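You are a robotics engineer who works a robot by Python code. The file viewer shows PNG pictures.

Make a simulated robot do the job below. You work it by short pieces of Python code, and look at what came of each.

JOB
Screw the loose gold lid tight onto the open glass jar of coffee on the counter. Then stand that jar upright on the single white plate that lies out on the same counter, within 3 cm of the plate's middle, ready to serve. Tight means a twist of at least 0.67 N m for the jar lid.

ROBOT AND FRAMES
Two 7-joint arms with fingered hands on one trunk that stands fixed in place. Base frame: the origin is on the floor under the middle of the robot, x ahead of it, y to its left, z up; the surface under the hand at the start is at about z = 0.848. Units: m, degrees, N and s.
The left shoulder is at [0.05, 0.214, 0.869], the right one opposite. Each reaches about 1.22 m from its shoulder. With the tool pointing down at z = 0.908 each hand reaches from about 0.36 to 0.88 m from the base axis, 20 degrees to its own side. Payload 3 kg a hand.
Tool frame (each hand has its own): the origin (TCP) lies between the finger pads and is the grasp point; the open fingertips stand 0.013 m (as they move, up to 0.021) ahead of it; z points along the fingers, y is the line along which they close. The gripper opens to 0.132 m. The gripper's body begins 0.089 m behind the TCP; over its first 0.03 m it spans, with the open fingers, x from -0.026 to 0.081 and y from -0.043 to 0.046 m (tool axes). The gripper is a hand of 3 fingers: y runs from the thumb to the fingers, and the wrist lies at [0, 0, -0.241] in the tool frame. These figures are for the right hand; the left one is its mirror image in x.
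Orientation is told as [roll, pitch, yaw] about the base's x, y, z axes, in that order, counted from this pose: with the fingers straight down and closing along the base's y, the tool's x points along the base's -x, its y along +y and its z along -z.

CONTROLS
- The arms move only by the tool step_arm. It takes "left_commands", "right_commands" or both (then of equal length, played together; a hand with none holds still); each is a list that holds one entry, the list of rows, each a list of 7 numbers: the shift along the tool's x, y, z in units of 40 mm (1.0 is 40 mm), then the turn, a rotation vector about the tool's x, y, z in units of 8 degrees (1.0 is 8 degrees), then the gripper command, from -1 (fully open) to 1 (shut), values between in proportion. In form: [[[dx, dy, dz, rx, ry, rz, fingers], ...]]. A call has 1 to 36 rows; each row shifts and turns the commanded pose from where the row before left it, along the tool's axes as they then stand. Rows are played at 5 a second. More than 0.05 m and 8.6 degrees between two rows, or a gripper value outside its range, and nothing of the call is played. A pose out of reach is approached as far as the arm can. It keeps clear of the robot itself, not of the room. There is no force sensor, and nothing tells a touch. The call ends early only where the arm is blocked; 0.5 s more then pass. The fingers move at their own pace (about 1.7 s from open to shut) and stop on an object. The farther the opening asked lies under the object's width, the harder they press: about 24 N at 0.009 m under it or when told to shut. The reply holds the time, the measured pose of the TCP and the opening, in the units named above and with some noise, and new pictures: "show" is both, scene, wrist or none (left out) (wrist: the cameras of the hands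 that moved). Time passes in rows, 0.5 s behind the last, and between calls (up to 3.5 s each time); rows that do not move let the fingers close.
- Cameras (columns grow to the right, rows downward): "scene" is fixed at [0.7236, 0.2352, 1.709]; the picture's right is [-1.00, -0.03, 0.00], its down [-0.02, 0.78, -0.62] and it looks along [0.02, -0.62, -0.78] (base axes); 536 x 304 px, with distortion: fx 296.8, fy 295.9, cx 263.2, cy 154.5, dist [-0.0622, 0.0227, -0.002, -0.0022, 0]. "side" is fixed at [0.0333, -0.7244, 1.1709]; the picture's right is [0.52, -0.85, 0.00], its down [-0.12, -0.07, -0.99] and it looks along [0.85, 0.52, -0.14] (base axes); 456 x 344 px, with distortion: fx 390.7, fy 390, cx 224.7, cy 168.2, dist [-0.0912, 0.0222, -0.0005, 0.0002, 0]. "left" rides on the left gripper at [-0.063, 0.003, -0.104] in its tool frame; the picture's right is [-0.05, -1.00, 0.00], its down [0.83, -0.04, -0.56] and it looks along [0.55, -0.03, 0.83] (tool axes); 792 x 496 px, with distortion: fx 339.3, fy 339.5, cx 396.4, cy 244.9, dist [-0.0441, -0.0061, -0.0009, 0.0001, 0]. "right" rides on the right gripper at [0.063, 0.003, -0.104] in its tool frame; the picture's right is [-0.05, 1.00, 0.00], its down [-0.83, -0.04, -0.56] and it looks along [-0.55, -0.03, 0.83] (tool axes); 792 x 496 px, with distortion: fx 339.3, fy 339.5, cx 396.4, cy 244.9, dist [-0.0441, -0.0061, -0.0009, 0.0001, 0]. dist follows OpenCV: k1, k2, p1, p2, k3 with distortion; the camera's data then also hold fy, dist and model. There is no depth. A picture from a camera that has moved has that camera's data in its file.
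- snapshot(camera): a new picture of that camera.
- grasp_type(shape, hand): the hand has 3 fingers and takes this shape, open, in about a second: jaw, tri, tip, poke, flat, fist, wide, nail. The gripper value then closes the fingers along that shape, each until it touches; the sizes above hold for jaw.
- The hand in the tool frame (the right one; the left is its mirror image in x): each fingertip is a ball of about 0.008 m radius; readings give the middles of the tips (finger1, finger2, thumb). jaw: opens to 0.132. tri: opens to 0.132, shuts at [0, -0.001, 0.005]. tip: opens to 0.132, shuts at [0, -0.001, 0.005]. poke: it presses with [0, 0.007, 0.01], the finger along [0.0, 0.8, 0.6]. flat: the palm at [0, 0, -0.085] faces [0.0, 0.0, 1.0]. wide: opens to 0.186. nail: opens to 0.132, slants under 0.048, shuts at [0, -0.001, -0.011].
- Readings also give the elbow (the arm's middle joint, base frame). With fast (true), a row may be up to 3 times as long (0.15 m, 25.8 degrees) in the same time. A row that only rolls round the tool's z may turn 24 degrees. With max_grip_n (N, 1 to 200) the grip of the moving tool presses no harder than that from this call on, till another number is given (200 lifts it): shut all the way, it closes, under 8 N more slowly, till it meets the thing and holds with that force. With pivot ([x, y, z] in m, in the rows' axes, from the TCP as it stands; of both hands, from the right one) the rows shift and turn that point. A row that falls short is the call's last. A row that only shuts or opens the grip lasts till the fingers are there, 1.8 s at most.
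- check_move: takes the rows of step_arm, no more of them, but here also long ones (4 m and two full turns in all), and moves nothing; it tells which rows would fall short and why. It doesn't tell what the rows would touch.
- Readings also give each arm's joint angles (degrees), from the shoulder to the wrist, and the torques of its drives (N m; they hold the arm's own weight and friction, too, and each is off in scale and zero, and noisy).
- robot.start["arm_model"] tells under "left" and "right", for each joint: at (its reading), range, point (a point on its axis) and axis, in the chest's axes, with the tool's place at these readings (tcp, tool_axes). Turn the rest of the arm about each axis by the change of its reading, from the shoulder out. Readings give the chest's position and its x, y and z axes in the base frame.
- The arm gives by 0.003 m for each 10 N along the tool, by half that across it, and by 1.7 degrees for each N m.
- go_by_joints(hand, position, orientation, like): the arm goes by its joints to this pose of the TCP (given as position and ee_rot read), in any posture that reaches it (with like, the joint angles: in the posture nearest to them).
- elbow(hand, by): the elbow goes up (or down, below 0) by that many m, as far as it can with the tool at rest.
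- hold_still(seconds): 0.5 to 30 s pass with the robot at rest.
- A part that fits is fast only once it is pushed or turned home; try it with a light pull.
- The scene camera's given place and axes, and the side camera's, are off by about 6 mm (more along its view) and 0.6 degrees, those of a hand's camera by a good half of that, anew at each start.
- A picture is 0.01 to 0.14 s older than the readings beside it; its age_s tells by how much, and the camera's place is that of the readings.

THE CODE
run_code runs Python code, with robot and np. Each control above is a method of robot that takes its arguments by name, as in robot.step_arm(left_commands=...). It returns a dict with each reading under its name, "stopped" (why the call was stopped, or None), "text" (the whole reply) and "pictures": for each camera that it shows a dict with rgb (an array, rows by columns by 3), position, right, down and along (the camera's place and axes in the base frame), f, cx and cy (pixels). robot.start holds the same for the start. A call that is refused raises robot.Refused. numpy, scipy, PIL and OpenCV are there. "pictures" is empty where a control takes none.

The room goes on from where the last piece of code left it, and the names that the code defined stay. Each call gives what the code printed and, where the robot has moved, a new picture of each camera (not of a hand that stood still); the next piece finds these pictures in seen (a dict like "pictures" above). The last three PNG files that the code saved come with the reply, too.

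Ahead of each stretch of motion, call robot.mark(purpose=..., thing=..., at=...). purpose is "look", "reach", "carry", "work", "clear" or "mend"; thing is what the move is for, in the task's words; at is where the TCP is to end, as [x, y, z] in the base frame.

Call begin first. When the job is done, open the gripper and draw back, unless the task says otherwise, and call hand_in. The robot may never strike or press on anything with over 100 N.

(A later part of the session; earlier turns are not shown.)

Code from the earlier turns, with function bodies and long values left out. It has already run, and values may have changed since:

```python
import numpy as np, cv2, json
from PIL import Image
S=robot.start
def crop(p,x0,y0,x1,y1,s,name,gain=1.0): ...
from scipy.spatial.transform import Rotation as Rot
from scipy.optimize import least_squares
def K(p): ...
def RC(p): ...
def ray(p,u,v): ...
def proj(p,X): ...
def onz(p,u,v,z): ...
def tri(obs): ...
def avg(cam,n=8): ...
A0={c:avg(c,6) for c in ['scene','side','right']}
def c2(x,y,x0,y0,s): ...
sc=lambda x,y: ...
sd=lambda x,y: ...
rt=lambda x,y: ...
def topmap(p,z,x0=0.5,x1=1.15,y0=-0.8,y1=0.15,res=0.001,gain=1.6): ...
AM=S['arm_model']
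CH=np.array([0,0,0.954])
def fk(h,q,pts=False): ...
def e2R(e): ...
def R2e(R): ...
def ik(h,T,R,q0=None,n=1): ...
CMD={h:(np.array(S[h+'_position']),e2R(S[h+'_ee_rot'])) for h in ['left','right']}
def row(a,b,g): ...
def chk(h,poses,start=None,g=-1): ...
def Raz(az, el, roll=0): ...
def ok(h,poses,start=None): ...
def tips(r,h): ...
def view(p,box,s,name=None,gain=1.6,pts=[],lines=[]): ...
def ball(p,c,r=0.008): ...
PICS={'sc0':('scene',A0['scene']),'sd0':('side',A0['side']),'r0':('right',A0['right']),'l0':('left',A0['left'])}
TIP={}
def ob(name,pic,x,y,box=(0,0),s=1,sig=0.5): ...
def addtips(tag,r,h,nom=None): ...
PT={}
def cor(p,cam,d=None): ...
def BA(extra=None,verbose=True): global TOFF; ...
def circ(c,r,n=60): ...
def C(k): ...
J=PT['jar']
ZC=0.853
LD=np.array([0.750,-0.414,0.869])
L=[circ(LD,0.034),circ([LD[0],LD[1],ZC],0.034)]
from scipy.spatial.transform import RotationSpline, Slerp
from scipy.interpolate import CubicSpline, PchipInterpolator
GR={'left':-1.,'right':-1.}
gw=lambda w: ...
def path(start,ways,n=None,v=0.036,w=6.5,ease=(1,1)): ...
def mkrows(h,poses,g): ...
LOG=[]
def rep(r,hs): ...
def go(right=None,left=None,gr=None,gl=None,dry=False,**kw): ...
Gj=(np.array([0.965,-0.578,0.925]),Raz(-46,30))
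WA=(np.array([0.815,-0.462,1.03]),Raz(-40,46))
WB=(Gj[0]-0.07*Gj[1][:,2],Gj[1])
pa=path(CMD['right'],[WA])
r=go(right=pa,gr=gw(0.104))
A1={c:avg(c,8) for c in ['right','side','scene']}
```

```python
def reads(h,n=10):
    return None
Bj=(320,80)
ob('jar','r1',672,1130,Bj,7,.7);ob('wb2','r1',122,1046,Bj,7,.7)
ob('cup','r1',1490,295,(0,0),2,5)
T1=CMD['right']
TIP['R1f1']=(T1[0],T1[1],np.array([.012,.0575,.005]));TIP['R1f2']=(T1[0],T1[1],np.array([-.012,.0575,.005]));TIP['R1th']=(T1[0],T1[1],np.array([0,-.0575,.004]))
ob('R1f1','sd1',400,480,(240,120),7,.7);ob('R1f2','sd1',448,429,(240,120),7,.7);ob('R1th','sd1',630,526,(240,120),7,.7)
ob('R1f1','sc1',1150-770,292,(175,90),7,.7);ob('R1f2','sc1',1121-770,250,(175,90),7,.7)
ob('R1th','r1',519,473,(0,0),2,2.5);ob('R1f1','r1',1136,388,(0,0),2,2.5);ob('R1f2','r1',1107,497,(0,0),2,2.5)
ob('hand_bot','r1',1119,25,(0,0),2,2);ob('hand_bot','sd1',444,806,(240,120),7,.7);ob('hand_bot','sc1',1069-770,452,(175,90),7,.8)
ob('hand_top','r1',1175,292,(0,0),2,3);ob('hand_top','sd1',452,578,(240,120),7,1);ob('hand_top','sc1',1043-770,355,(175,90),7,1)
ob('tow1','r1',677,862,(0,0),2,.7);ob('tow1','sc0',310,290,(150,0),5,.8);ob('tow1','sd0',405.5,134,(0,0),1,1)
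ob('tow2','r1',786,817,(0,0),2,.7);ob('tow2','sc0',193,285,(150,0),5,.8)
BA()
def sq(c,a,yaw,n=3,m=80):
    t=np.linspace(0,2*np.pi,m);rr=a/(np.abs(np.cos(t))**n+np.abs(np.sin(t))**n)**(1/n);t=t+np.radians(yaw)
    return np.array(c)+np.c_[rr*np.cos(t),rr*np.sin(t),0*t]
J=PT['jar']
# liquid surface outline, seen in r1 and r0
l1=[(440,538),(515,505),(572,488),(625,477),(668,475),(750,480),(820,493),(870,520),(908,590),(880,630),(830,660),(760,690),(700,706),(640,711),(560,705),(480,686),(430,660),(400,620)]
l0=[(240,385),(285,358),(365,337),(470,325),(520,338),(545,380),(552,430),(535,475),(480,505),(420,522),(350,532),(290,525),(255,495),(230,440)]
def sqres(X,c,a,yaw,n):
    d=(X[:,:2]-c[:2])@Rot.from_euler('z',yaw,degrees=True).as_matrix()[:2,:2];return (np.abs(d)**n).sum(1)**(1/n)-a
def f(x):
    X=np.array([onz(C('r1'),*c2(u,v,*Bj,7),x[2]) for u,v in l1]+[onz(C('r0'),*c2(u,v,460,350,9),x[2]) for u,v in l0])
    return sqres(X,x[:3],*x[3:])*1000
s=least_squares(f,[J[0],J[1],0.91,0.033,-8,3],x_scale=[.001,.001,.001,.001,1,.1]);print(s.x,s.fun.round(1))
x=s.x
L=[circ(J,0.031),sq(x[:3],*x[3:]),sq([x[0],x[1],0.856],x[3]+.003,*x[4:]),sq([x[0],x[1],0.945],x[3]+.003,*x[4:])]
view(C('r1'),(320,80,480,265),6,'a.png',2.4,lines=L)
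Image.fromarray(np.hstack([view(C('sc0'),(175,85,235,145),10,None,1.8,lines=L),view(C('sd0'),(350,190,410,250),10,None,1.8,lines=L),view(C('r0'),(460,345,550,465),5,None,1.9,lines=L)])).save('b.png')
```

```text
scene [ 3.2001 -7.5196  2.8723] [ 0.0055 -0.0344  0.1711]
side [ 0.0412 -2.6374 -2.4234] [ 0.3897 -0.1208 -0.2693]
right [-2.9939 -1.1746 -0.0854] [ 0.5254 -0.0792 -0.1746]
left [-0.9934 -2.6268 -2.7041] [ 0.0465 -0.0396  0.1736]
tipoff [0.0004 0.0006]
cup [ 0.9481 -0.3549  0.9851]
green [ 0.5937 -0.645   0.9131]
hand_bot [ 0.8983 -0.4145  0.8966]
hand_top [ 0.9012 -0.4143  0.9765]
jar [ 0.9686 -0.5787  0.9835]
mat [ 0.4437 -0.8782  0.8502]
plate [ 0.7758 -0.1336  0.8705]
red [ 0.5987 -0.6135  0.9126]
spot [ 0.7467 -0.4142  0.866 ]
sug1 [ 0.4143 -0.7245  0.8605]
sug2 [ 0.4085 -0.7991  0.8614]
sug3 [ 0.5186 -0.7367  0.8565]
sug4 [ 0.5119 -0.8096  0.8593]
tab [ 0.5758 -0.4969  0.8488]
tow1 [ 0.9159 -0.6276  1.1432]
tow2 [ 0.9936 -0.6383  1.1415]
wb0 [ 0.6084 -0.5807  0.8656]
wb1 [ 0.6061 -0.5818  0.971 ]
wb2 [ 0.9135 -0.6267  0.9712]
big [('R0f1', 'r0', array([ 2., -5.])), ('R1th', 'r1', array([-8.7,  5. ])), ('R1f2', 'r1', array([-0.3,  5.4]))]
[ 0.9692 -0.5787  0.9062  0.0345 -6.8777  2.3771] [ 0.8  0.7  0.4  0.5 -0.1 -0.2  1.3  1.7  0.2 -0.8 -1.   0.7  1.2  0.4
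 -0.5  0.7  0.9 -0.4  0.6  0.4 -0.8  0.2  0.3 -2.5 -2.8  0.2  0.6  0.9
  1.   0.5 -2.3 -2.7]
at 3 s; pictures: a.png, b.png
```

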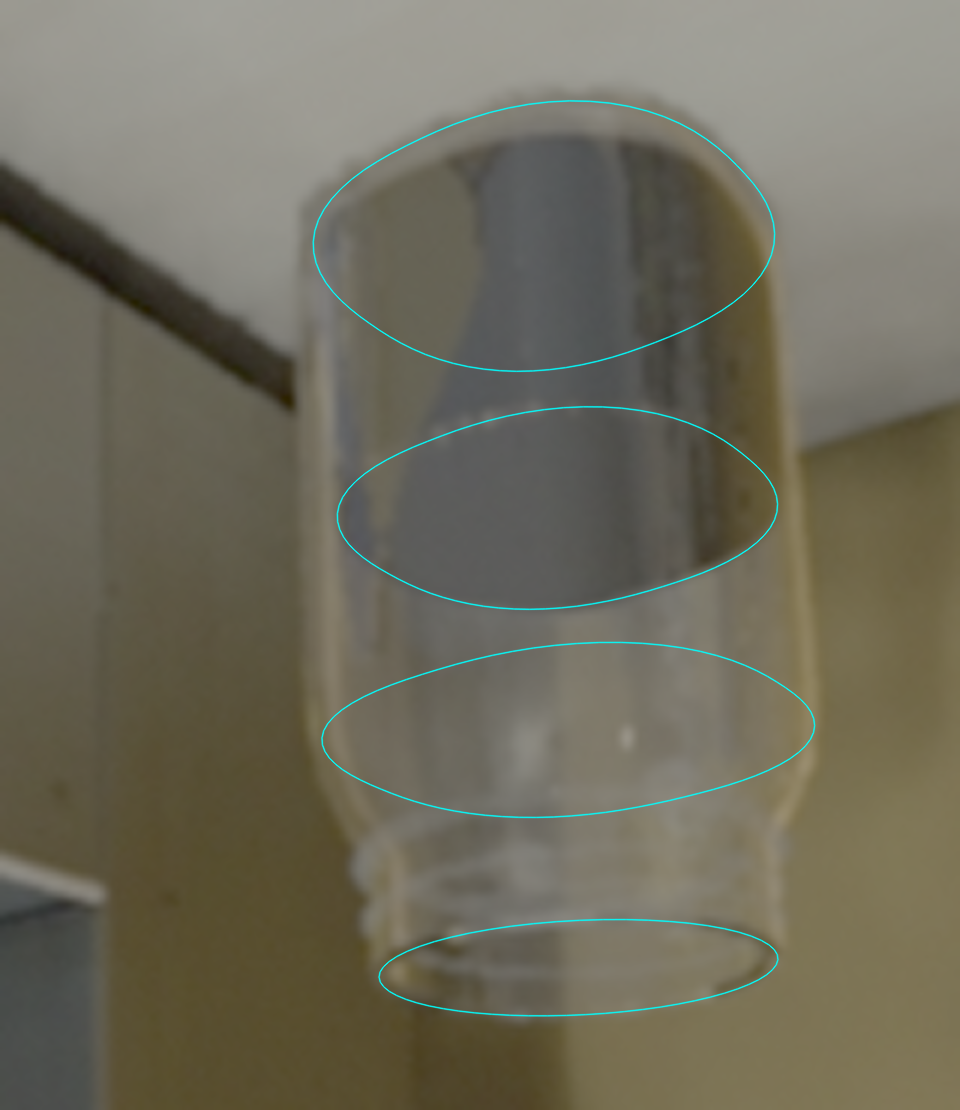

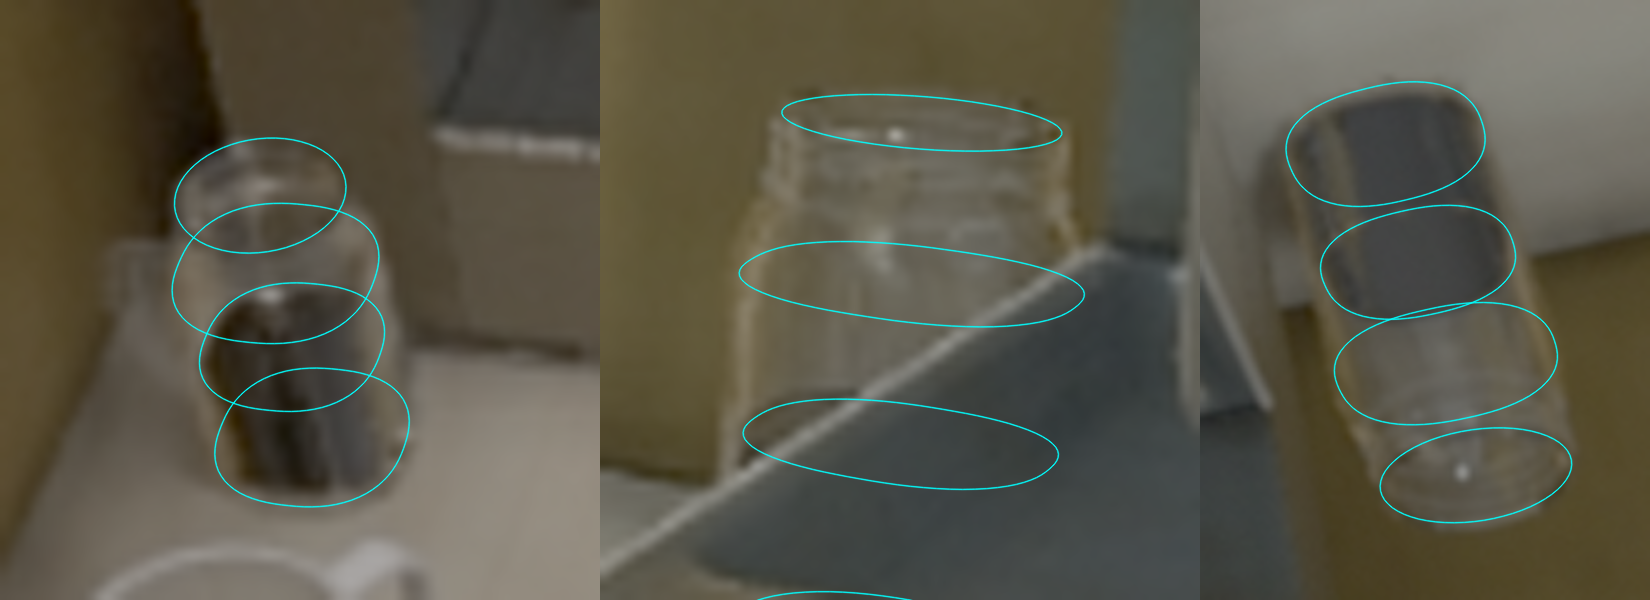

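```python
def handpts(h,w):
    # rough spheres (x,y,z,r) in the tool frame, w = tip offset
    sp=[];m=1 if h=='right' else -1
    for x,s in [(.012,1),(-.012,1),(0,-1)]:
        ch=np.array([[x,s*w,.005,.0085],[x,s*(w+.002),-.016,.011],[x,s*(w+.004),-.046,.0125],[x,s*.03,-.089,.011]])
        for a,b in zip(ch,ch[1:]): sp+=list(np.linspace(a,b,5))
    for z in [-.1,-.115,-.13]:
        for y in [-.02,0,.02]: sp.append([0,y,z,.027])
    for z in [-.15,-.165]: sp.append([0,0,z,.032])
    for z in [-.19,-.21]:
        for x in [-.02,.02]:
            for y in [-.02,.02]: sp.append([x,y,z,.02])
    sp+=[[0,0,-.241,.056],[m*.072,0,-.113,.021],[m*.05,0,-.115,.01],[m*.07,0,-.135,.01],[-m*.035,0,-.115,.018]]
    return np.array(sp)
cup=PT['cup'];hb=PT['hand_bot'];ht=PT['hand_top']
CUP=np.r_[np.c_[circ(cup,0.047),np.full(60,.003)],np.c_[np.linspace(hb,[hb[0],hb[1],0.972],12),np.full(12,.009)],np.c_[np.linspace(ht,cup+[-.032,-.036,-.006],6),np.full(6,.009)]]
wbn=np.array([np.sin(np.radians(8.3)),np.cos(np.radians(8.3)),0])
def clear(h,pose,w):
    sp=handpts(h,w);X=pose[0]+sp[:,:3]@pose[1].T
    dc=(np.linalg.norm(X[:,None]-CUP[None,:,:3],axis=2)-sp[:,3:4]-CUP[:,3]).min()
    dw=((X-PT['wb2'])@wbn-sp[:,3]).min();dz=(X[:,2]-sp[:,3]-0.85).min()
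    return np.array([dc,dw,dz])
JC=np.array([0.9686,-0.5790])
for az,el in [(-48,30),(-50,33),(-52,33),(-52,36),(-54,33)]:
    R=Raz(az,el);G=(np.r_[JC,0.927]-0.004*R[:,2],R);B=(G[0]-0.065*R[:,2],R)
    pa=path(CMD['right'],[B])+path(B,[G],v=0.012)
    cl=np.array([clear('right',p,0.056) for p in pa])
    print(az,el,cl.min(0),ok('right',pa),ok('right',[(G[0]+[0.015,-0.008,0.0],R)]))
```

```text
-48 30 [0.0125 0.003  0.0521] ok ok
-50 33 [0.0152 0.0043 0.0579] ok ok
-52 33 [0.0151 0.0056 0.0579] ok ok
-52 36 [0.0159 0.0056 0.0582] ok right hand would fall short: row 1 (row 1: the arm can't take that pose from this posture; short by 0.004 m and 0.0 degrees; no clear posture reaches the last pose from here; it does with the tool tur
-54 33 [0.0099 0.007  0.0579] ok ok
at 3 s; pictures: scene, side
```

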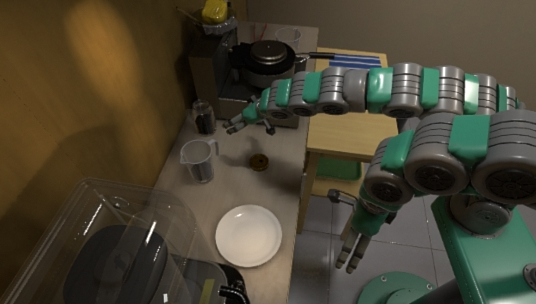

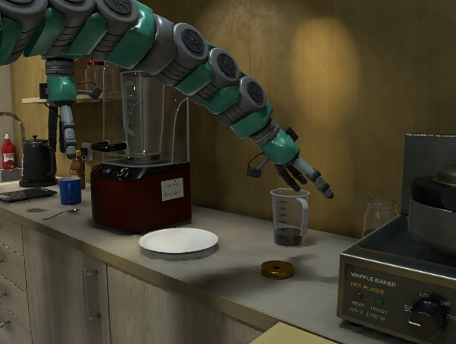

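```python
R=Raz(-52,33);Gj=(np.r_[JC,0.927]-0.004*R[:,2],R);WB=(Gj[0]-0.06*R[:,2],R)
robot.mark(purpose='reach',thing='open glass jar of coffee',at=[float(x) for x in Gj[0]])
r=go(right=path(CMD['right'],[WB],v=0.028),gr=gw(0.100))
A2={c:avg(c,8) for c in ['right','side','scene']}
PICS['r2']=('right',A2['right']);PICS['sd2']=('side',A2['side']);PICS['sc2']=('scene',A2['scene'])
L=[circ(PT['jar'],0.0315),sq(np.r_[JC,0.9062],0.0345,-7,2.5),sq(np.r_[JC,0.856],0.038,-7,2.5),sq(np.r_[JC,0.945],0.038,-7,2.5),np.linspace(WB[0],Gj[0],5)]
view(C('r2'),(0,0,792,496),2,'a.png',2.2,pts=np.r_[[PT['jar'],PT['wb2'],PT['tow1'],PT['tow2']],tips(r,'right')],lines=L)
```

```text
t 5.5 stopped None
right [ 0.9339 -0.5378  0.9604] [-0.1, -56.6, -52.0] err mm [-1.7 -1.1 -1.5] deg [ 0.28  0.29 -0.08] w 0.0996
   q [44.3, 25.3, -24.0, 2.1, -40.5, 20.7, -21.8] tau [0.37, -21.35, 2.14, -6.25, -1.5, -0.08, 0.01] elbow [0.5401, -0.3312, 1.1362]
   tips [[0.0116, 0.0584, 0.0055], [-0.012, 0.0583, 0.0052], [0.0001, -0.0591, 0.004]]
at 6 s; pictures: scene, right, side, a.png
```

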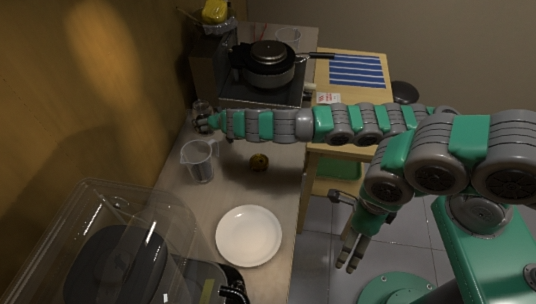

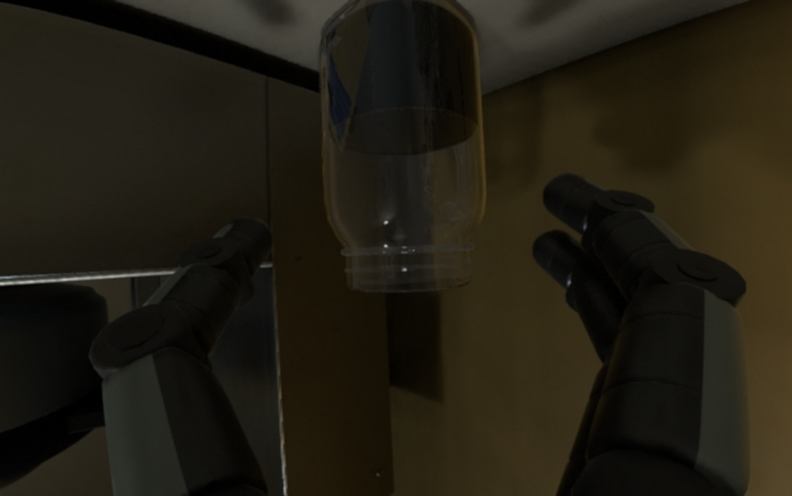

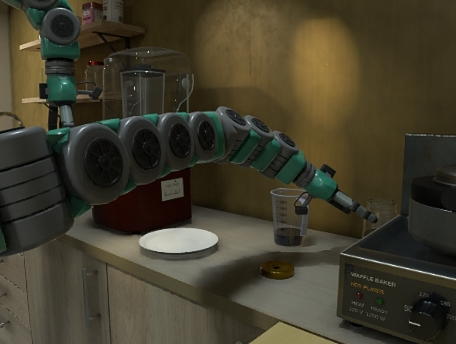

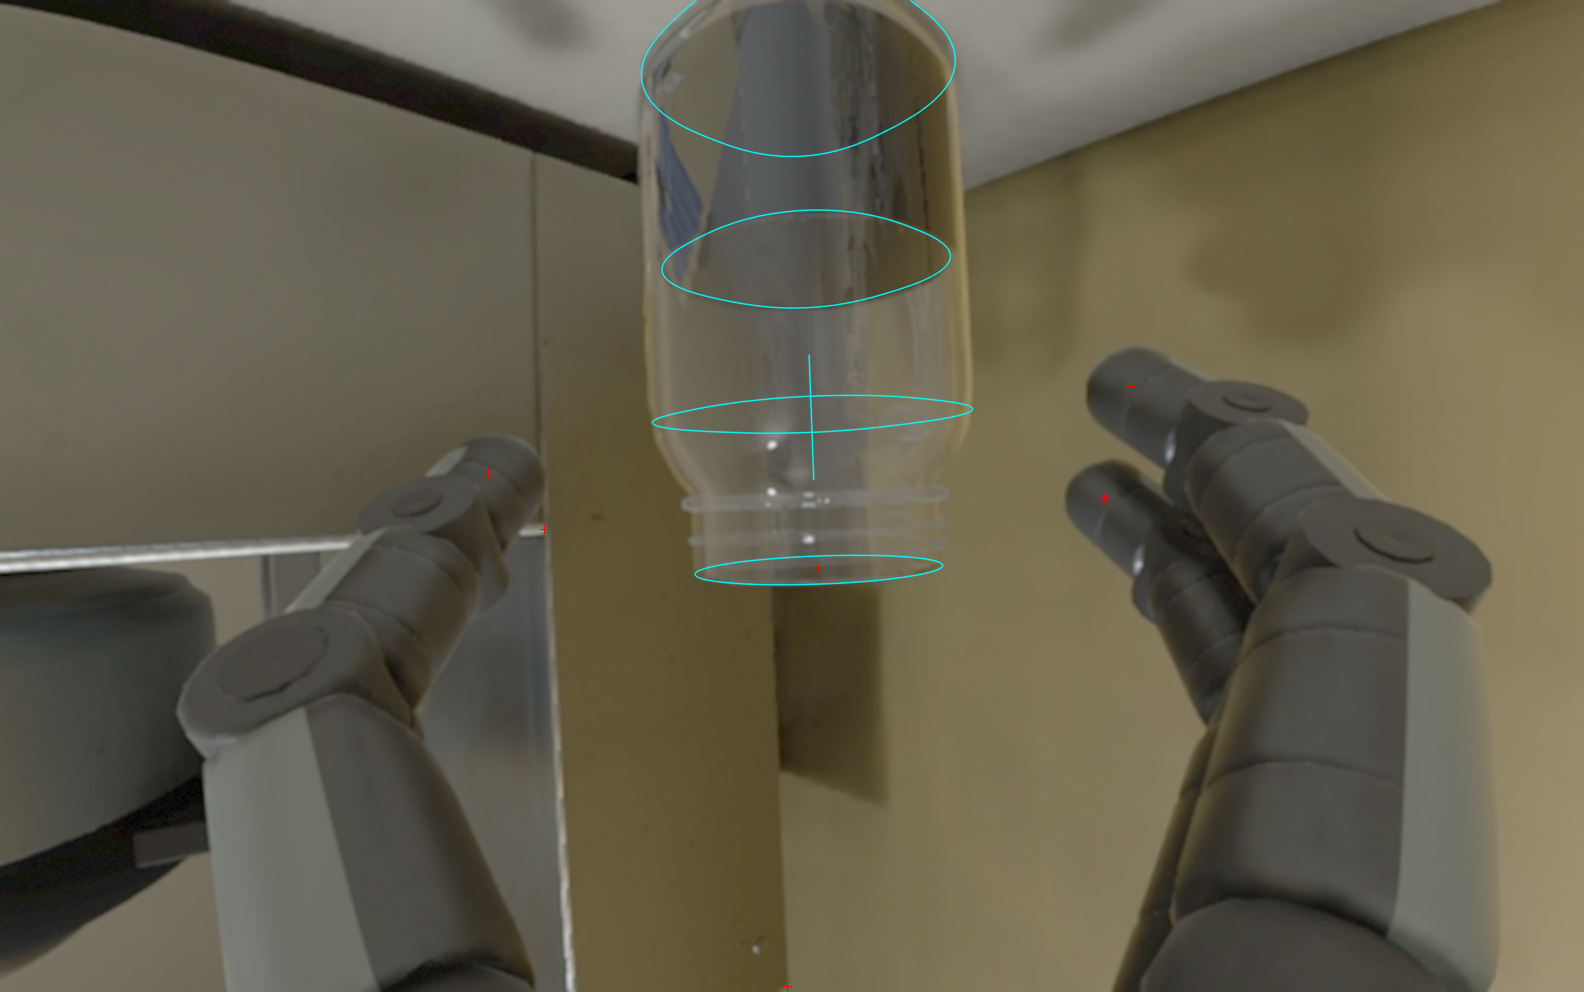

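```python
# camera-in-tool transform from replies that hold both readings and picture
def camtool(r,h,p):
    T=np.array(r[h+'_position']);R=e2R(r[h+'_ee_rot']);return R.T@(p['position']-T),R.T@RC(p).T
CT={h:camtool(S,h,S['pictures'][h]) for h in ['left','right']}
print(CT)
print(robot.snapshot(camera='right').keys())
def toolpose(h,p):
    R=RC(p).T@CT[h][1].T;R=Rot.from_matrix(R).as_matrix();return p['position']-R@CT[h][0],R
def perr(h,p,cmd=None):
    T,R=toolpose(h,p);c=cmd or CMD[h];return (T-c[0])*1000,np.degrees(Rot.from_matrix(R@c[1].T).as_rotvec())
print(perr('right',A2['right']),perr('right',A1['right'],T1),perr('right',A0['right'],(np.array(AM['right']['tcp'])+CH,Raz(-26.11,90))))
for i in range(4): print(perr('right',robot.snapshot(camera='right')['pictures']['right']))
```

```text
{'left': (array([-0.0638,  0.0032, -0.1027]), array([[-0.052 ,  0.8304,  0.5548],
       [-0.9987, -0.0427, -0.0295],
       [-0.0007, -0.5557,  0.8314]])), 'right': (array([ 0.0621,  0.0031, -0.1035]), array([[-0.0529, -0.8301, -0.555 ],
       [ 0.9986, -0.0441, -0.0291],
       [-0.0003, -0.5557,  0.8314]]))}
dict_keys(['stopped', 'text', 'taken', 'pictures'])
(array([-0.5809,  0.4737, -1.6299]), array([ 0.2363,  0.3034, -0.0724])) (array([ 0.7733,  0.4641, -2.4313]), array([ 0.2669,  0.2986, -0.1212])) (array([-0.8,  0.2, -0.5]), array([-0.  ,  0.  ,  0.01]))
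(array([-0.5809,  0.4737, -1.6299]), array([ 0.2363,  0.3034, -0.0724]))
(array([-0.5809,  0.4737, -1.6299]), array([ 0.2363,  0.3034, -0.0724]))
(array([-0.5809,  0.4737, -1.6299]), array([ 0.2363,  0.3034, -0.0724]))
(array([-0.5809,  0.4737, -1.6299]), array([ 0.2363,  0.3034, -0.0724]))
at 6 s; pictures: none, as the robot has not moved
```

```python
for h in ['left','right']:
    R=Raz(-26.11,90);p=S['pictures'][h];CT[h]=(R.T@(p['position']-np.array(AM[h]['tcp'])-CH),R.T@RC(p).T)
print(CT['left'][0],CT['right'][0])
e,_=perr('right',A2['right']);print(e,CMD['right'][1].T@e)
ey=(CMD['right'][1].T@e)[1]/1000
Gj2=(Gj[0]-ey*Gj[1][:,1],Gj[1])
pa=path(CMD['right'],[Gj2],v=0.014)
g=[gw(0.095)]*len(pa)
r=go(right=pa,gr=g)
A3={c:avg(c,6) for c in ['right']}
PICS['r3']=('right',A3['right']);print(perr('right',A3['right']))
view(C('r3'),(0,0,792,496),2,'a.png',2.2,pts=tips(r,'right'),lines=L[:4])
```

```text
[-0.0628  0.0019 -0.103 ] [ 0.0629  0.0029 -0.103 ]
[-0.4277  0.5601 -0.6817] [ 0.9555  0.0078 -0.2197]
t 7.3 stopped None
right [ 0.9658 -0.5764  0.9291] [-0.1, -56.7, -51.9] err mm [-0.7 -0.  -0.1] deg [0.2  0.23 0.02] w 0.0941
   q [34.2, 29.2, -15.8, -1.0, -45.2, 20.4, -30.4] tau [0.63, -23.36, 0.49, -4.81, -1.36, -0.31, 0.03] elbow [0.5678, -0.3504, 1.0835]
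   tips [[0.0115, 0.056, 0.0053], [-0.0113, 0.0563, 0.0049], [0.0001, -0.0576, 0.0046]]
(array([-0.7092,  1.6057,  0.0978]), array([0.2412, 0.2164, 0.1513]))
at 7 s; pictures: scene, right, side, a.png
```

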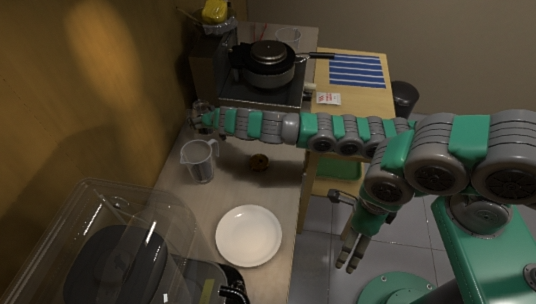

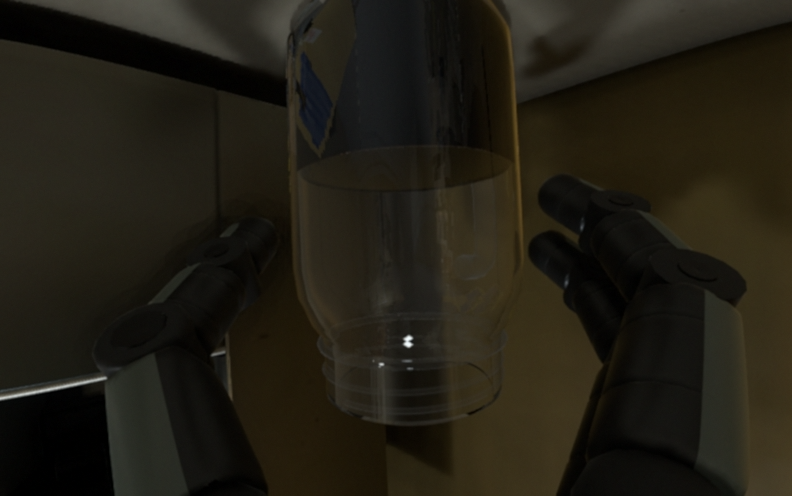

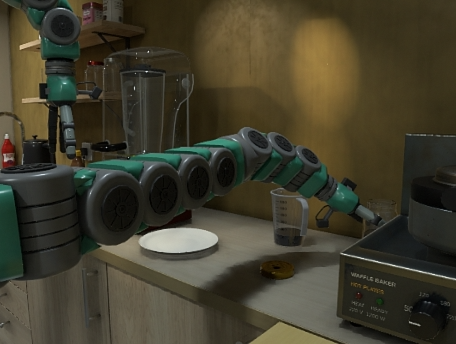

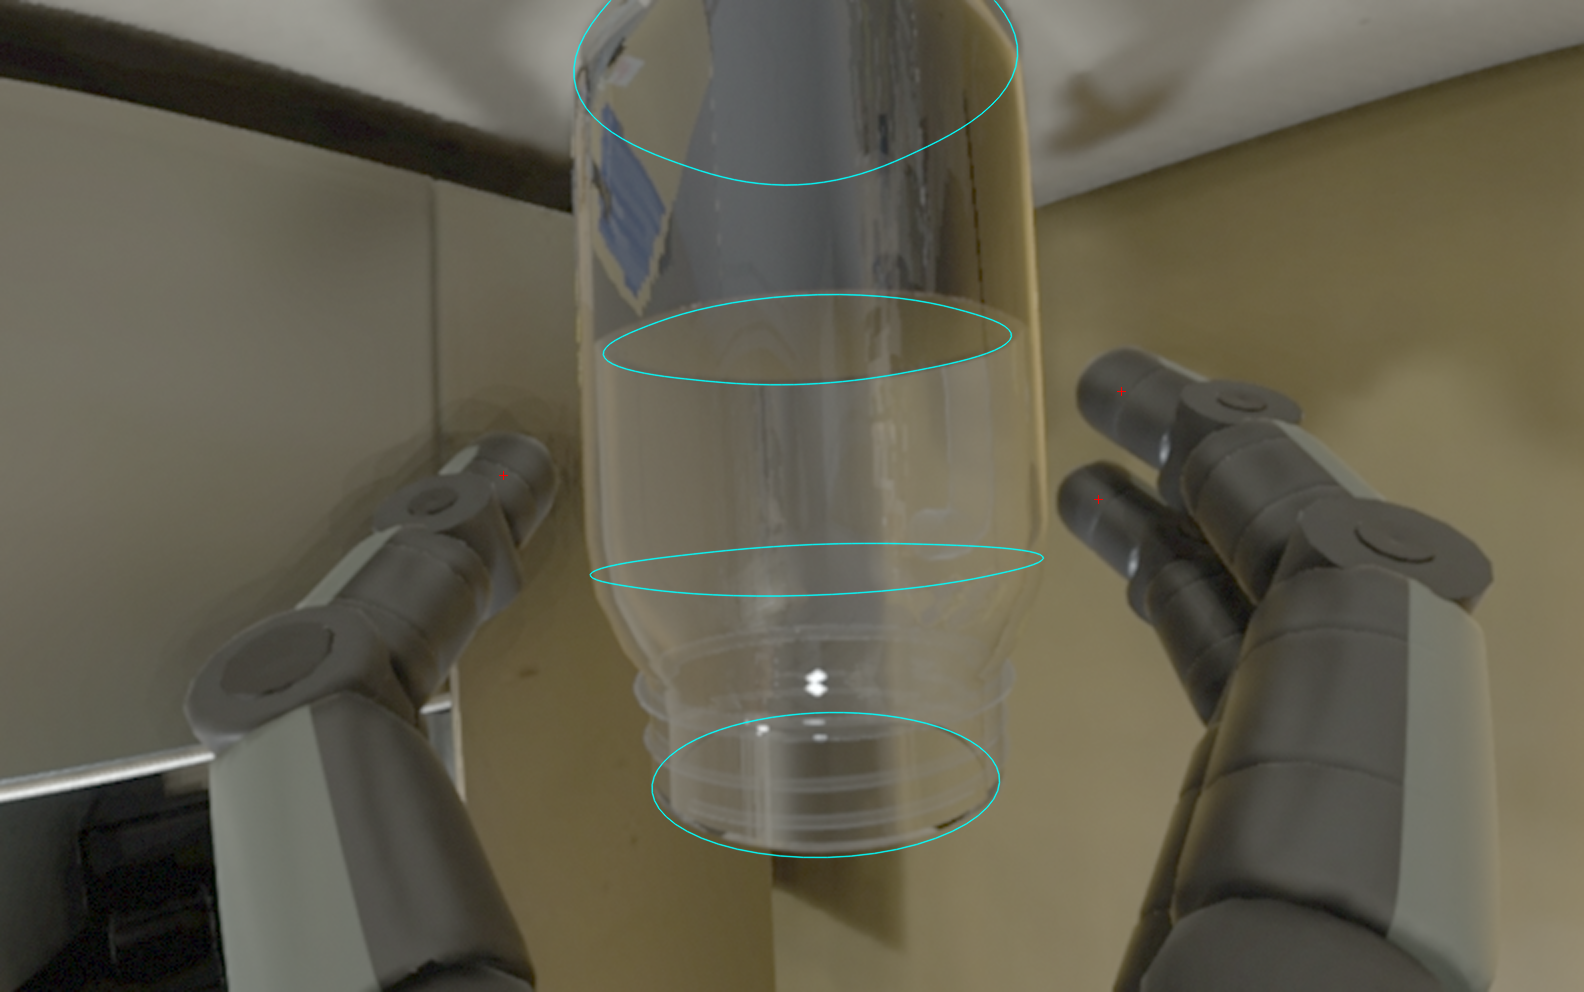

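```python
c=CMD['right'];d=(c[0]+0.003*c[1][:,2],c[1]);m=(c[0]+0.001*c[1][:,2],c[1])
r=go(right=[m,d,d,d],gr=[gw(0.087),gw(0.080),gw(0.068),1.0])
A4={c:avg(c,6) for c in ['right']}
PICS['r4']=('right',A4['right']);print(perr('right',A4['right']))
view(C('r4'),(0,0,792,496),2,'a.png',2.2,pts=tips(r,'right'),lines=L[:4])
```

```text
t 9.1 stopped None
right [ 0.9676 -0.5795  0.9276] [0.1, -56.8, -52.0] err mm [-0.5 -1.2  0.1] deg [0.19 0.08 0.08] w 0.0714
   q [33.2, 29.4, -15.0, -1.3, -45.2, 20.3, -31.1] tau [0.88, -23.0, 0.01, -3.35, -1.15, 0.79, 0.04] elbow [0.5745, -0.3525, 1.0776]
   tips [[0.0128, 0.0454, 0.0047], [-0.0114, 0.0433, 0.0051], [0.0002, -0.0434, 0.0042]]
(array([-0.2794,  0.2118, -0.0802]), array([0.2079, 0.0319, 0.0132]))
at 9 s; pictures: scene, right, side, a.png
```

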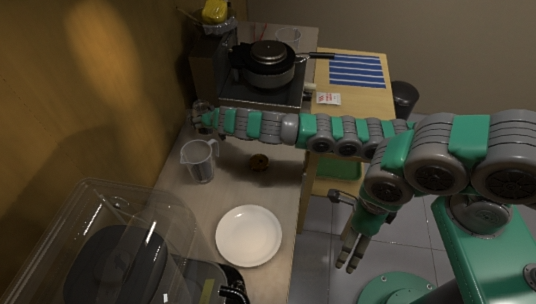

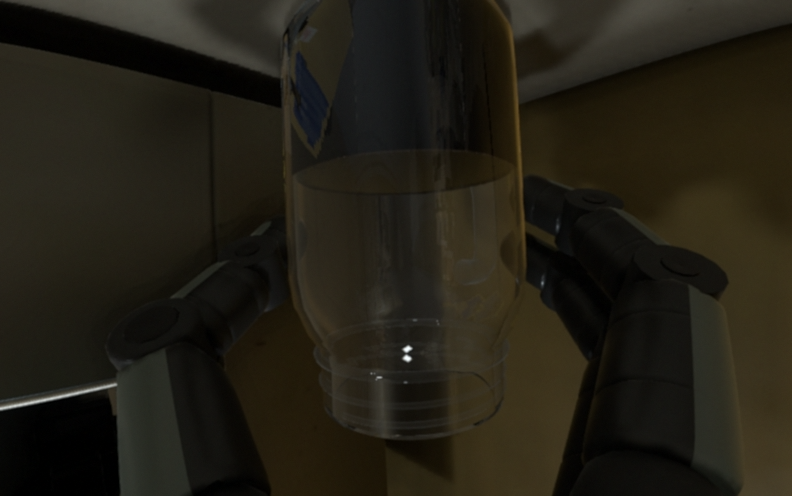

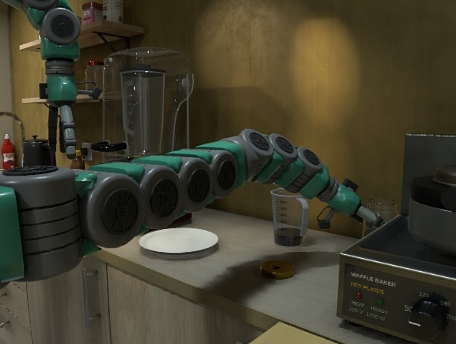

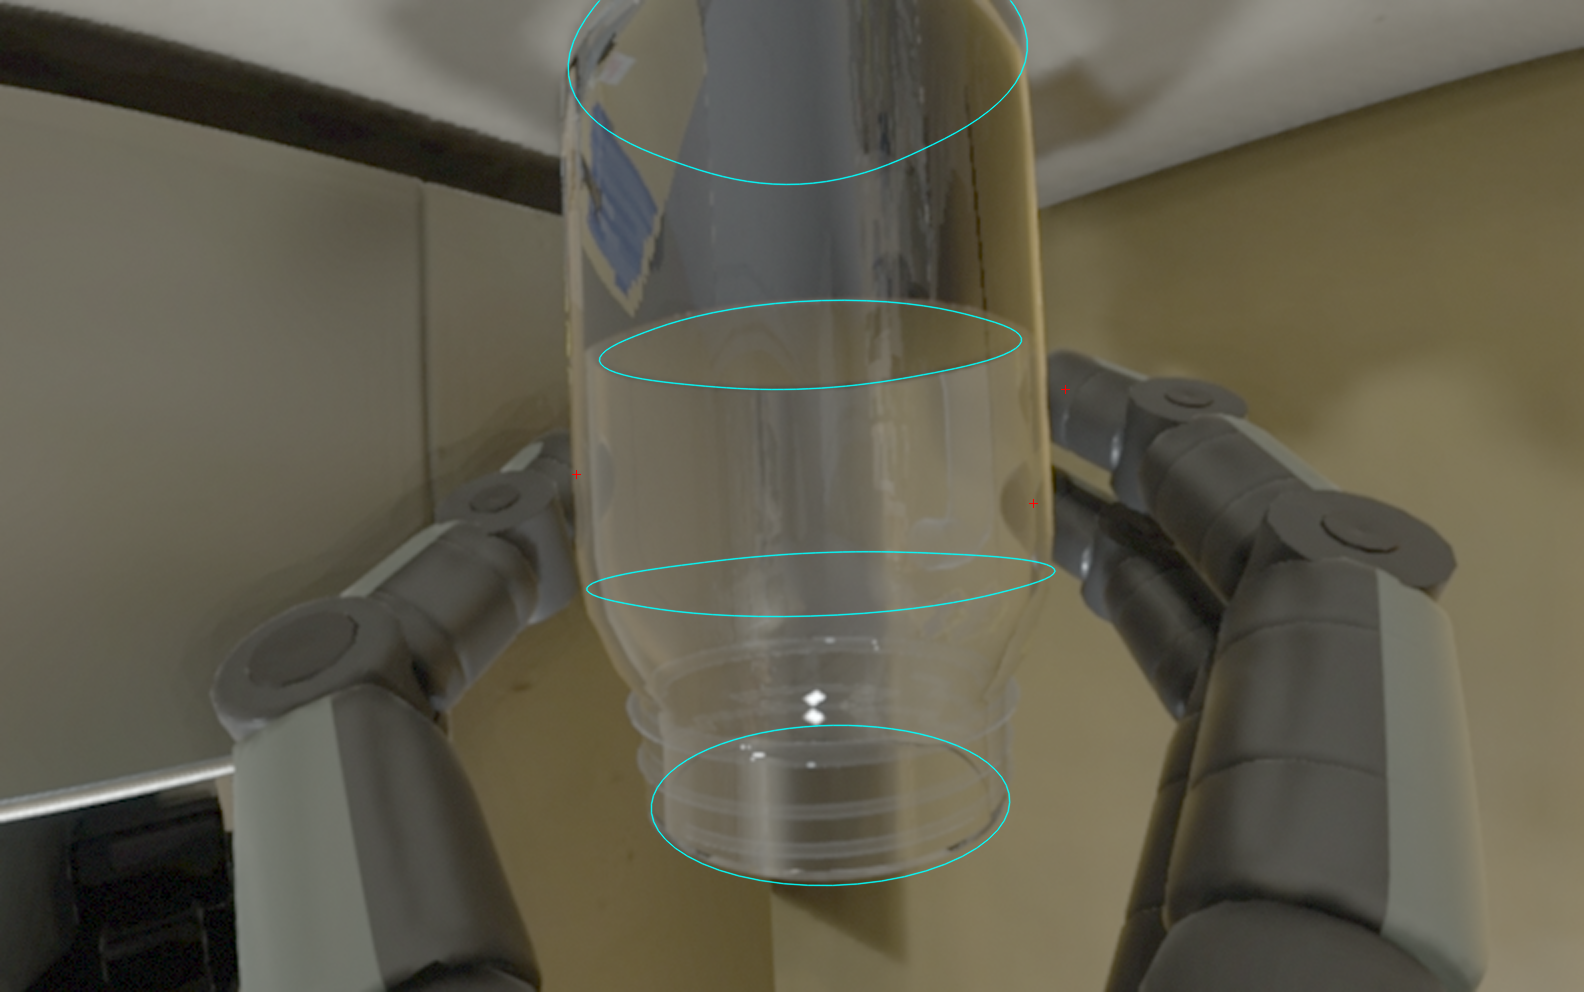

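```python
G0=CMD['right'];JinR=G0[1].T@(np.r_[JC,0.9835]-G0[0]);print(JinR)
W=np.array([0.672,-0.300])
def rpose(xy,z,az):
    R=Raz(az,33);o=R@JinR;return (np.array([xy[0]-o[0],xy[1]-o[1],z]),R)
z0=G0[0][2]
ways=[rpose((0.955,-0.566),z0+0.026,-50),rpose((0.87,-0.512),z0+0.048,-34),rpose((0.755,-0.40),z0+0.048,-10),rpose(W+[0.004,-0.005],z0+0.018,2)]
pr=path(G0,ways,v=0.026,w=4.5)
pr+=path(pr[-1],[rpose(W,z0-0.0003,3)],n=5,ease=(0,1))
print(len(pr),np.array([clear('right',p,0.046) for p in pr]).min(0))
RL=Raz(-46,12);GL=(np.r_[W,0.909]+0.002*RL[:,2],RL)
WL=(np.array([0.535,-0.135,0.975]),Raz(-46,22))
pl=path(CMD['left'],[WL],n=len(pr))
go(right=pr,left=pl,gl=gw(0.11),dry=True)
print('left grasp',ok('left',[WL,GL]),'plate',ok('left',[WL,GL,(np.array([0.776,-0.134,0.915]),Raz(-26,12))]))
for az in [-90,-60,0,90,180]:
    print(az,ok('right',[ways[-1],(np.r_[W,0.985],Raz(az,90))]))
```

```text
[-0.0474  0.     -0.0298]
24 [0.0229 0.0126 0.056 ]
right 24 max step 0.027307830236165943 4.6555444131394745
left 24 max step 0.007914806474111406 3.2644505734151656
left hand would fall short: row 20, 21, 22 (row 20: joint 4 at its end (1 is at the shoulder); short by 0.006 m and 2.0 degrees; no clear posture reaches the last pose from here; it does with the tool turned by [-4.0, 4.0, -14.0] degrees about the base axes)
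left fingertips at the last pose, as now bent (base frame): [[0.594, -0.09, 0.984], [0.588, -0.084, 0.962], [0.483, -0.19, 0.973]]
right fingertips at the last pose, as now bent (base frame): [[0.666, -0.255, 0.915], [0.68, -0.255, 0.935], [0.677, -0.343, 0.925]]
left grasp left hand would fall short: row 1, 2 (row 1: joint 4 at its end (1 is at the shoulder); short by 0.028 m and 12.0 degrees; another posture of the arm reaches the last pose) plate left hand would fall short: row 1, 2 (row 1: joint 4 at its end (1 is at the shoulder); short by 0.028 m and 12.0 degrees; another posture of the arm reaches the last pose)
-90 ok
-60 ok
0 ok
90 ok
180 ok
at 9 s; pictures: scene, side
```

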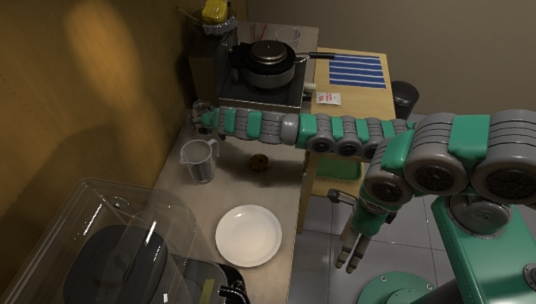

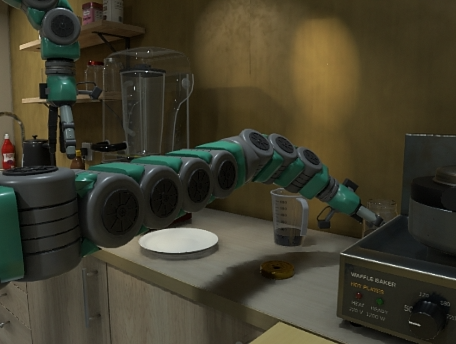

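```python
def Rx(a): c,s=np.cos(a),np.sin(a);return np.array([[1,0,0],[0,c,-s],[0,s,c]])
def Ry(a): c,s=np.cos(a),np.sin(a);return np.array([[c,0,s],[0,1,0],[-s,0,c]])
def Rz(a): c,s=np.cos(a),np.sin(a);return np.array([[c,-s,0],[s,c,0],[0,0,1]])
def fk2(h,q,Lp,full=False):
    m=1 if h=='left' else -1;q=np.radians(q)
    p=np.array([0.05,0.2137*m,0.869]);R=Rz(m*q[0]);pts=[];grp=[]
    a,s2,b,s3,c,s4,d,e,s6,f=Lp
    def chain(l0,n,s,Rf):
        nonlocal p,R
        g=[]
        for i in range(n):
            p=p+R[:,2]*(l0 if i==0 else s);g.append(p);R=R@Rf
        pts.extend(g);grp.append(np.mean(g,0))
    chain(a,3,s2,Ry(q[1]));chain(b,2,s3,Rx(-m*q[2]));chain(c,4,s4,Ry(q[3]));chain(d,1,0,Rz(-m*q[4]));chain(e,3,s6,Ry(q[5]))
    R=R@Rz(-m*q[6]);T=p+R[:,2]*f;R=R@Rz(m*-np.pi/2)
    return (T,R,np.array(pts),np.array(grp)) if full else (T,R)
DATA=[('left',AM['left']['at'],np.array(AM['left']['tcp'])+CH,Raz(-26.11,90),S['left_elbow']),('right',AM['right']['at'],np.array(AM['right']['tcp'])+CH,Raz(-26.11,90),S['right_elbow'])]
DATA+=[('right',x['right_joint angles'],np.array(x['right_position']),e2R(x['right_ee_rot']),x['right_elbow']) for x in LOG]
def f(Lp):
    o=[]
    for h,q,T,R,E in DATA:
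        t,r_,pts,g=fk2(h,q,Lp,True);o+=list(t-T)+list(g[2]-E)
    for h in ['left','right']:
        g=fk2(h,AM[h]['at'],Lp,True)[3];o+=list((g-(np.array(AM[h]['point'])[1:6]+CH)).ravel())
    return np.array(o)
s=least_squares(f,[.17,.07,.06,.06,.07,.06,.05,.08,.06,.18]);LP=s.x;print(LP,np.abs(s.fun).max())
for h,q,T,R,E in DATA: print(h,np.degrees(Rot.from_matrix(fk2(h,q,LP)[1].T@R).as_rotvec()).round(1))
```

```text
[ 0.0846  0.0793 -0.0119  0.2532 -0.0647  0.1415 -0.0663 -0.0409  0.1743
  0.1444] 0.07407286888716974
left [  -0.   -0. -180.]
right [ 0. -0. -0.]
right [-0.2  0.1  0.1]
right [ 0.   0.2 -0.1]
right [ 0. -0. -0.]
right [ 0.1  0.2 -0.2]
at 9 s; pictures: none, as the robot has not moved
```

```python
def fk2(h,q,Lp,full=False):
    m=1 if h=='left' else -1;q=np.radians(q)
    p=np.array([0.05,0.2137*m,0.869]);R=Rz(m*q[0]);pts=[]
    seq=[Ry(q[1])]*3+[Rx(-m*q[2])]*2+[Ry(q[3])]*4+[Rz(-m*q[4])]+[Ry(q[5])]*3
    for l,Rf in zip(Lp,seq):
        p=p+R[:,2]*l;pts.append(p);R=R@Rf
    R=R@Rz(-m*q[6]);T=p+R[:,2]*Lp[13];R=R@Rz(np.pi/2)
    pts=np.array(pts);g=np.array([pts[:3].mean(0),pts[3:5].mean(0),pts[5:9].mean(0),pts[10:].mean(0)])
    return (T,R,pts,g) if full else (T,R)
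L0=np.array([.15,.08,.08,.08,.08,.08,.07,.07,.07,.05,.05,.06,.06,.18])
def f(Lp):
    o=[]
    for h,q,T,R,E in DATA:
        t,r_,pts,g=fk2(h,q,Lp,True);o+=list(t-T)+list(0.3*(g[2]-E))
    for h in ['left','right']:
        g=fk2(h,AM[h]['at'],Lp,True)[3];o+=list(0.1*(g-(np.array(AM[h]['point'])[[1,2,3,5]]+CH)).ravel())
    return np.r_[o,0.02*(Lp-L0)]
s=least_squares(f,L0);LP=s.x;print(LP,s.fun[:36].round(3).reshape(-1,6))
import re
def short(t):
    if t=='ok':return 'ok'
    m=re.search(r'\(row \d+: (.*?); short by ([\d.]+) m and ([\d.]+)',t);return (m.group(1)[:8]+' '+m.group(2)+'/'+m.group(3)) if m else t[:60]
for az in [-30,-45,-60,-75]:
    print(az,[ (el,short(ok('left',path(CMD['left'],[(np.r_[W,0.95]-0.1*Raz(az,0)[:,2],Raz(az,el+5)),(np.r_[W,0.91],Raz(az,el))],n=10)))) for el in [10,20,30,40]])
for az in [-10,-25,-40,-55]:
    print('plate',az,[ (el,short(ok('left',path(CMD['left'],[(np.array([0.776,-0.134,0.915]),Raz(az,el))],n=10)))) for el in [10,20,30,40]])
```

```text
[-0.1069  0.5099 -0.2704  0.2052 -0.0269 -0.0551  0.444   0.1342 -0.2376
  0.0358  0.0358  0.3647 -0.1095  0.2837] [[ 0.001  0.004  0.003 -0.013  0.007 -0.012]
 [-0.004 -0.001  0.003 -0.01   0.008 -0.013]
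 [ 0.003  0.023  0.016 -0.016  0.003 -0.007]
 [ 0.001 -0.003 -0.003 -0.025  0.001 -0.001]
 [ 0.005 -0.009 -0.005 -0.022  0.002  0.001]
 [ 0.007 -0.009 -0.002 -0.023  0.003  0.003]]
-30 [(10, 'ok'), (20, 'ok'), (30, 'ok'), (40, 'ok')]
-45 [(10, 'ok'), (20, 'ok'), (30, 'ok'), (40, 'ok')]
-60 [(10, 'ok'), (20, 'ok'), (30, 'ok'), (40, 'ok')]
-75 [(10, 'ok'), (20, 'ok'), (30, 'ok'), (40, 'ok')]
plate -10 [(10, 'ok'), (20, 'ok'), (30, 'ok'), (40, 'ok')]
plate -25 [(10, 'ok'), (20, 'ok'), (30, 'ok'), (40, 'ok')]
plate -40 [(10, 'ok'), (20, 'ok'), (30, 'ok'), (40, 'ok')]
plate -55 [(10, 'ok'), (20, 'ok'), (30, 'ok'), (40, 'ok')]
at 9 s; pictures: scene, side
```

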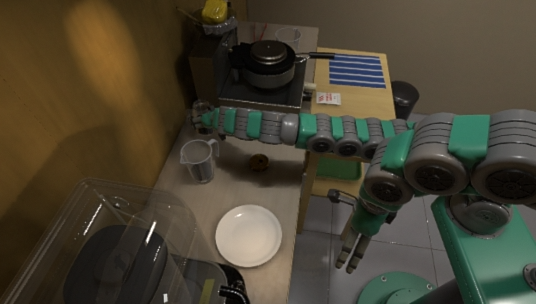

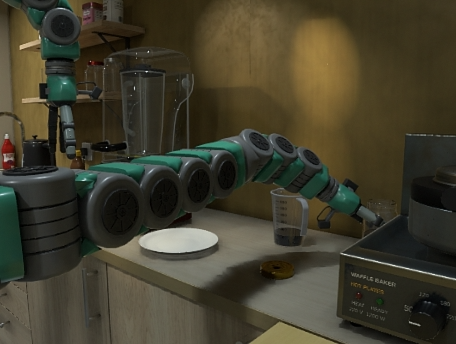

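```python
ways=[rpose((0.955,-0.566),z0+0.026,-50),rpose((0.87,-0.512),z0+0.048,-34),rpose((0.755,-0.40),z0+0.048,-10),rpose(W,z0+0.012,3)]
pr=path(G0,ways,v=0.024,w=4.2)
print(len(pr),np.array([clear('right',p,0.046) for p in pr]).min(0),ok('right',pr))
robot.mark(purpose='carry',thing='open glass jar of coffee',at=[float(x) for x in rpose(W,z0,3)[0]])
r=go(right=pr)
A5={c:avg(c,6) for c in ['right','side','scene']}
PICS['r5']=('right',A5['right']);PICS['sd5']=('side',A5['side']);PICS['sc5']=('scene',A5['scene'])
def jarlines(top,yaw):
    t=np.array(top);return [circ(t,0.0315),sq(t-[0,0,0.0773],0.0345,yaw,2.5),sq(t-[0,0,0.1275],0.038,yaw,2.5),sq(t-[0,0,0.0385],0.038,yaw,2.5)]
jt=CMD['right'][0]+CMD['right'][1]@JinR
view(C('r5'),(0,0,792,496),2,'a.png',2.0,lines=jarlines(jt,48))
Image.fromarray(np.hstack([view(C('sd5'),(140,170,260,290),6,None,1.7,lines=jarlines(jt,48)),view(C('sc5'),(235,120,355,240),6,None,1.7,lines=jarlines(jt,48))])).save('b.png')
```

```text
21 [0.0225 0.0125 0.0607] ok
t 13.8 stopped None
right [ 0.6711 -0.2967  0.9428] [-0.2, -57.1, 3.0] err mm [-0.1  3.4  3.3] deg [-0.1  -0.11 -0.17] w 0.071
   q [15.5, 5.6, -12.9, 35.8, -29.1, -16.1, -53.5] tau [1.01, -25.53, 2.22, -8.81, 1.42, -3.94, 0.08] elbow [0.3442, -0.2146, 1.3123]
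   tips [[0.0114, 0.0438, 0.0048], [-0.0118, 0.0427, 0.0047], [0.0002, -0.0434, 0.0042]]
at 14 s; pictures: scene, right, side, a.png, b.png
```

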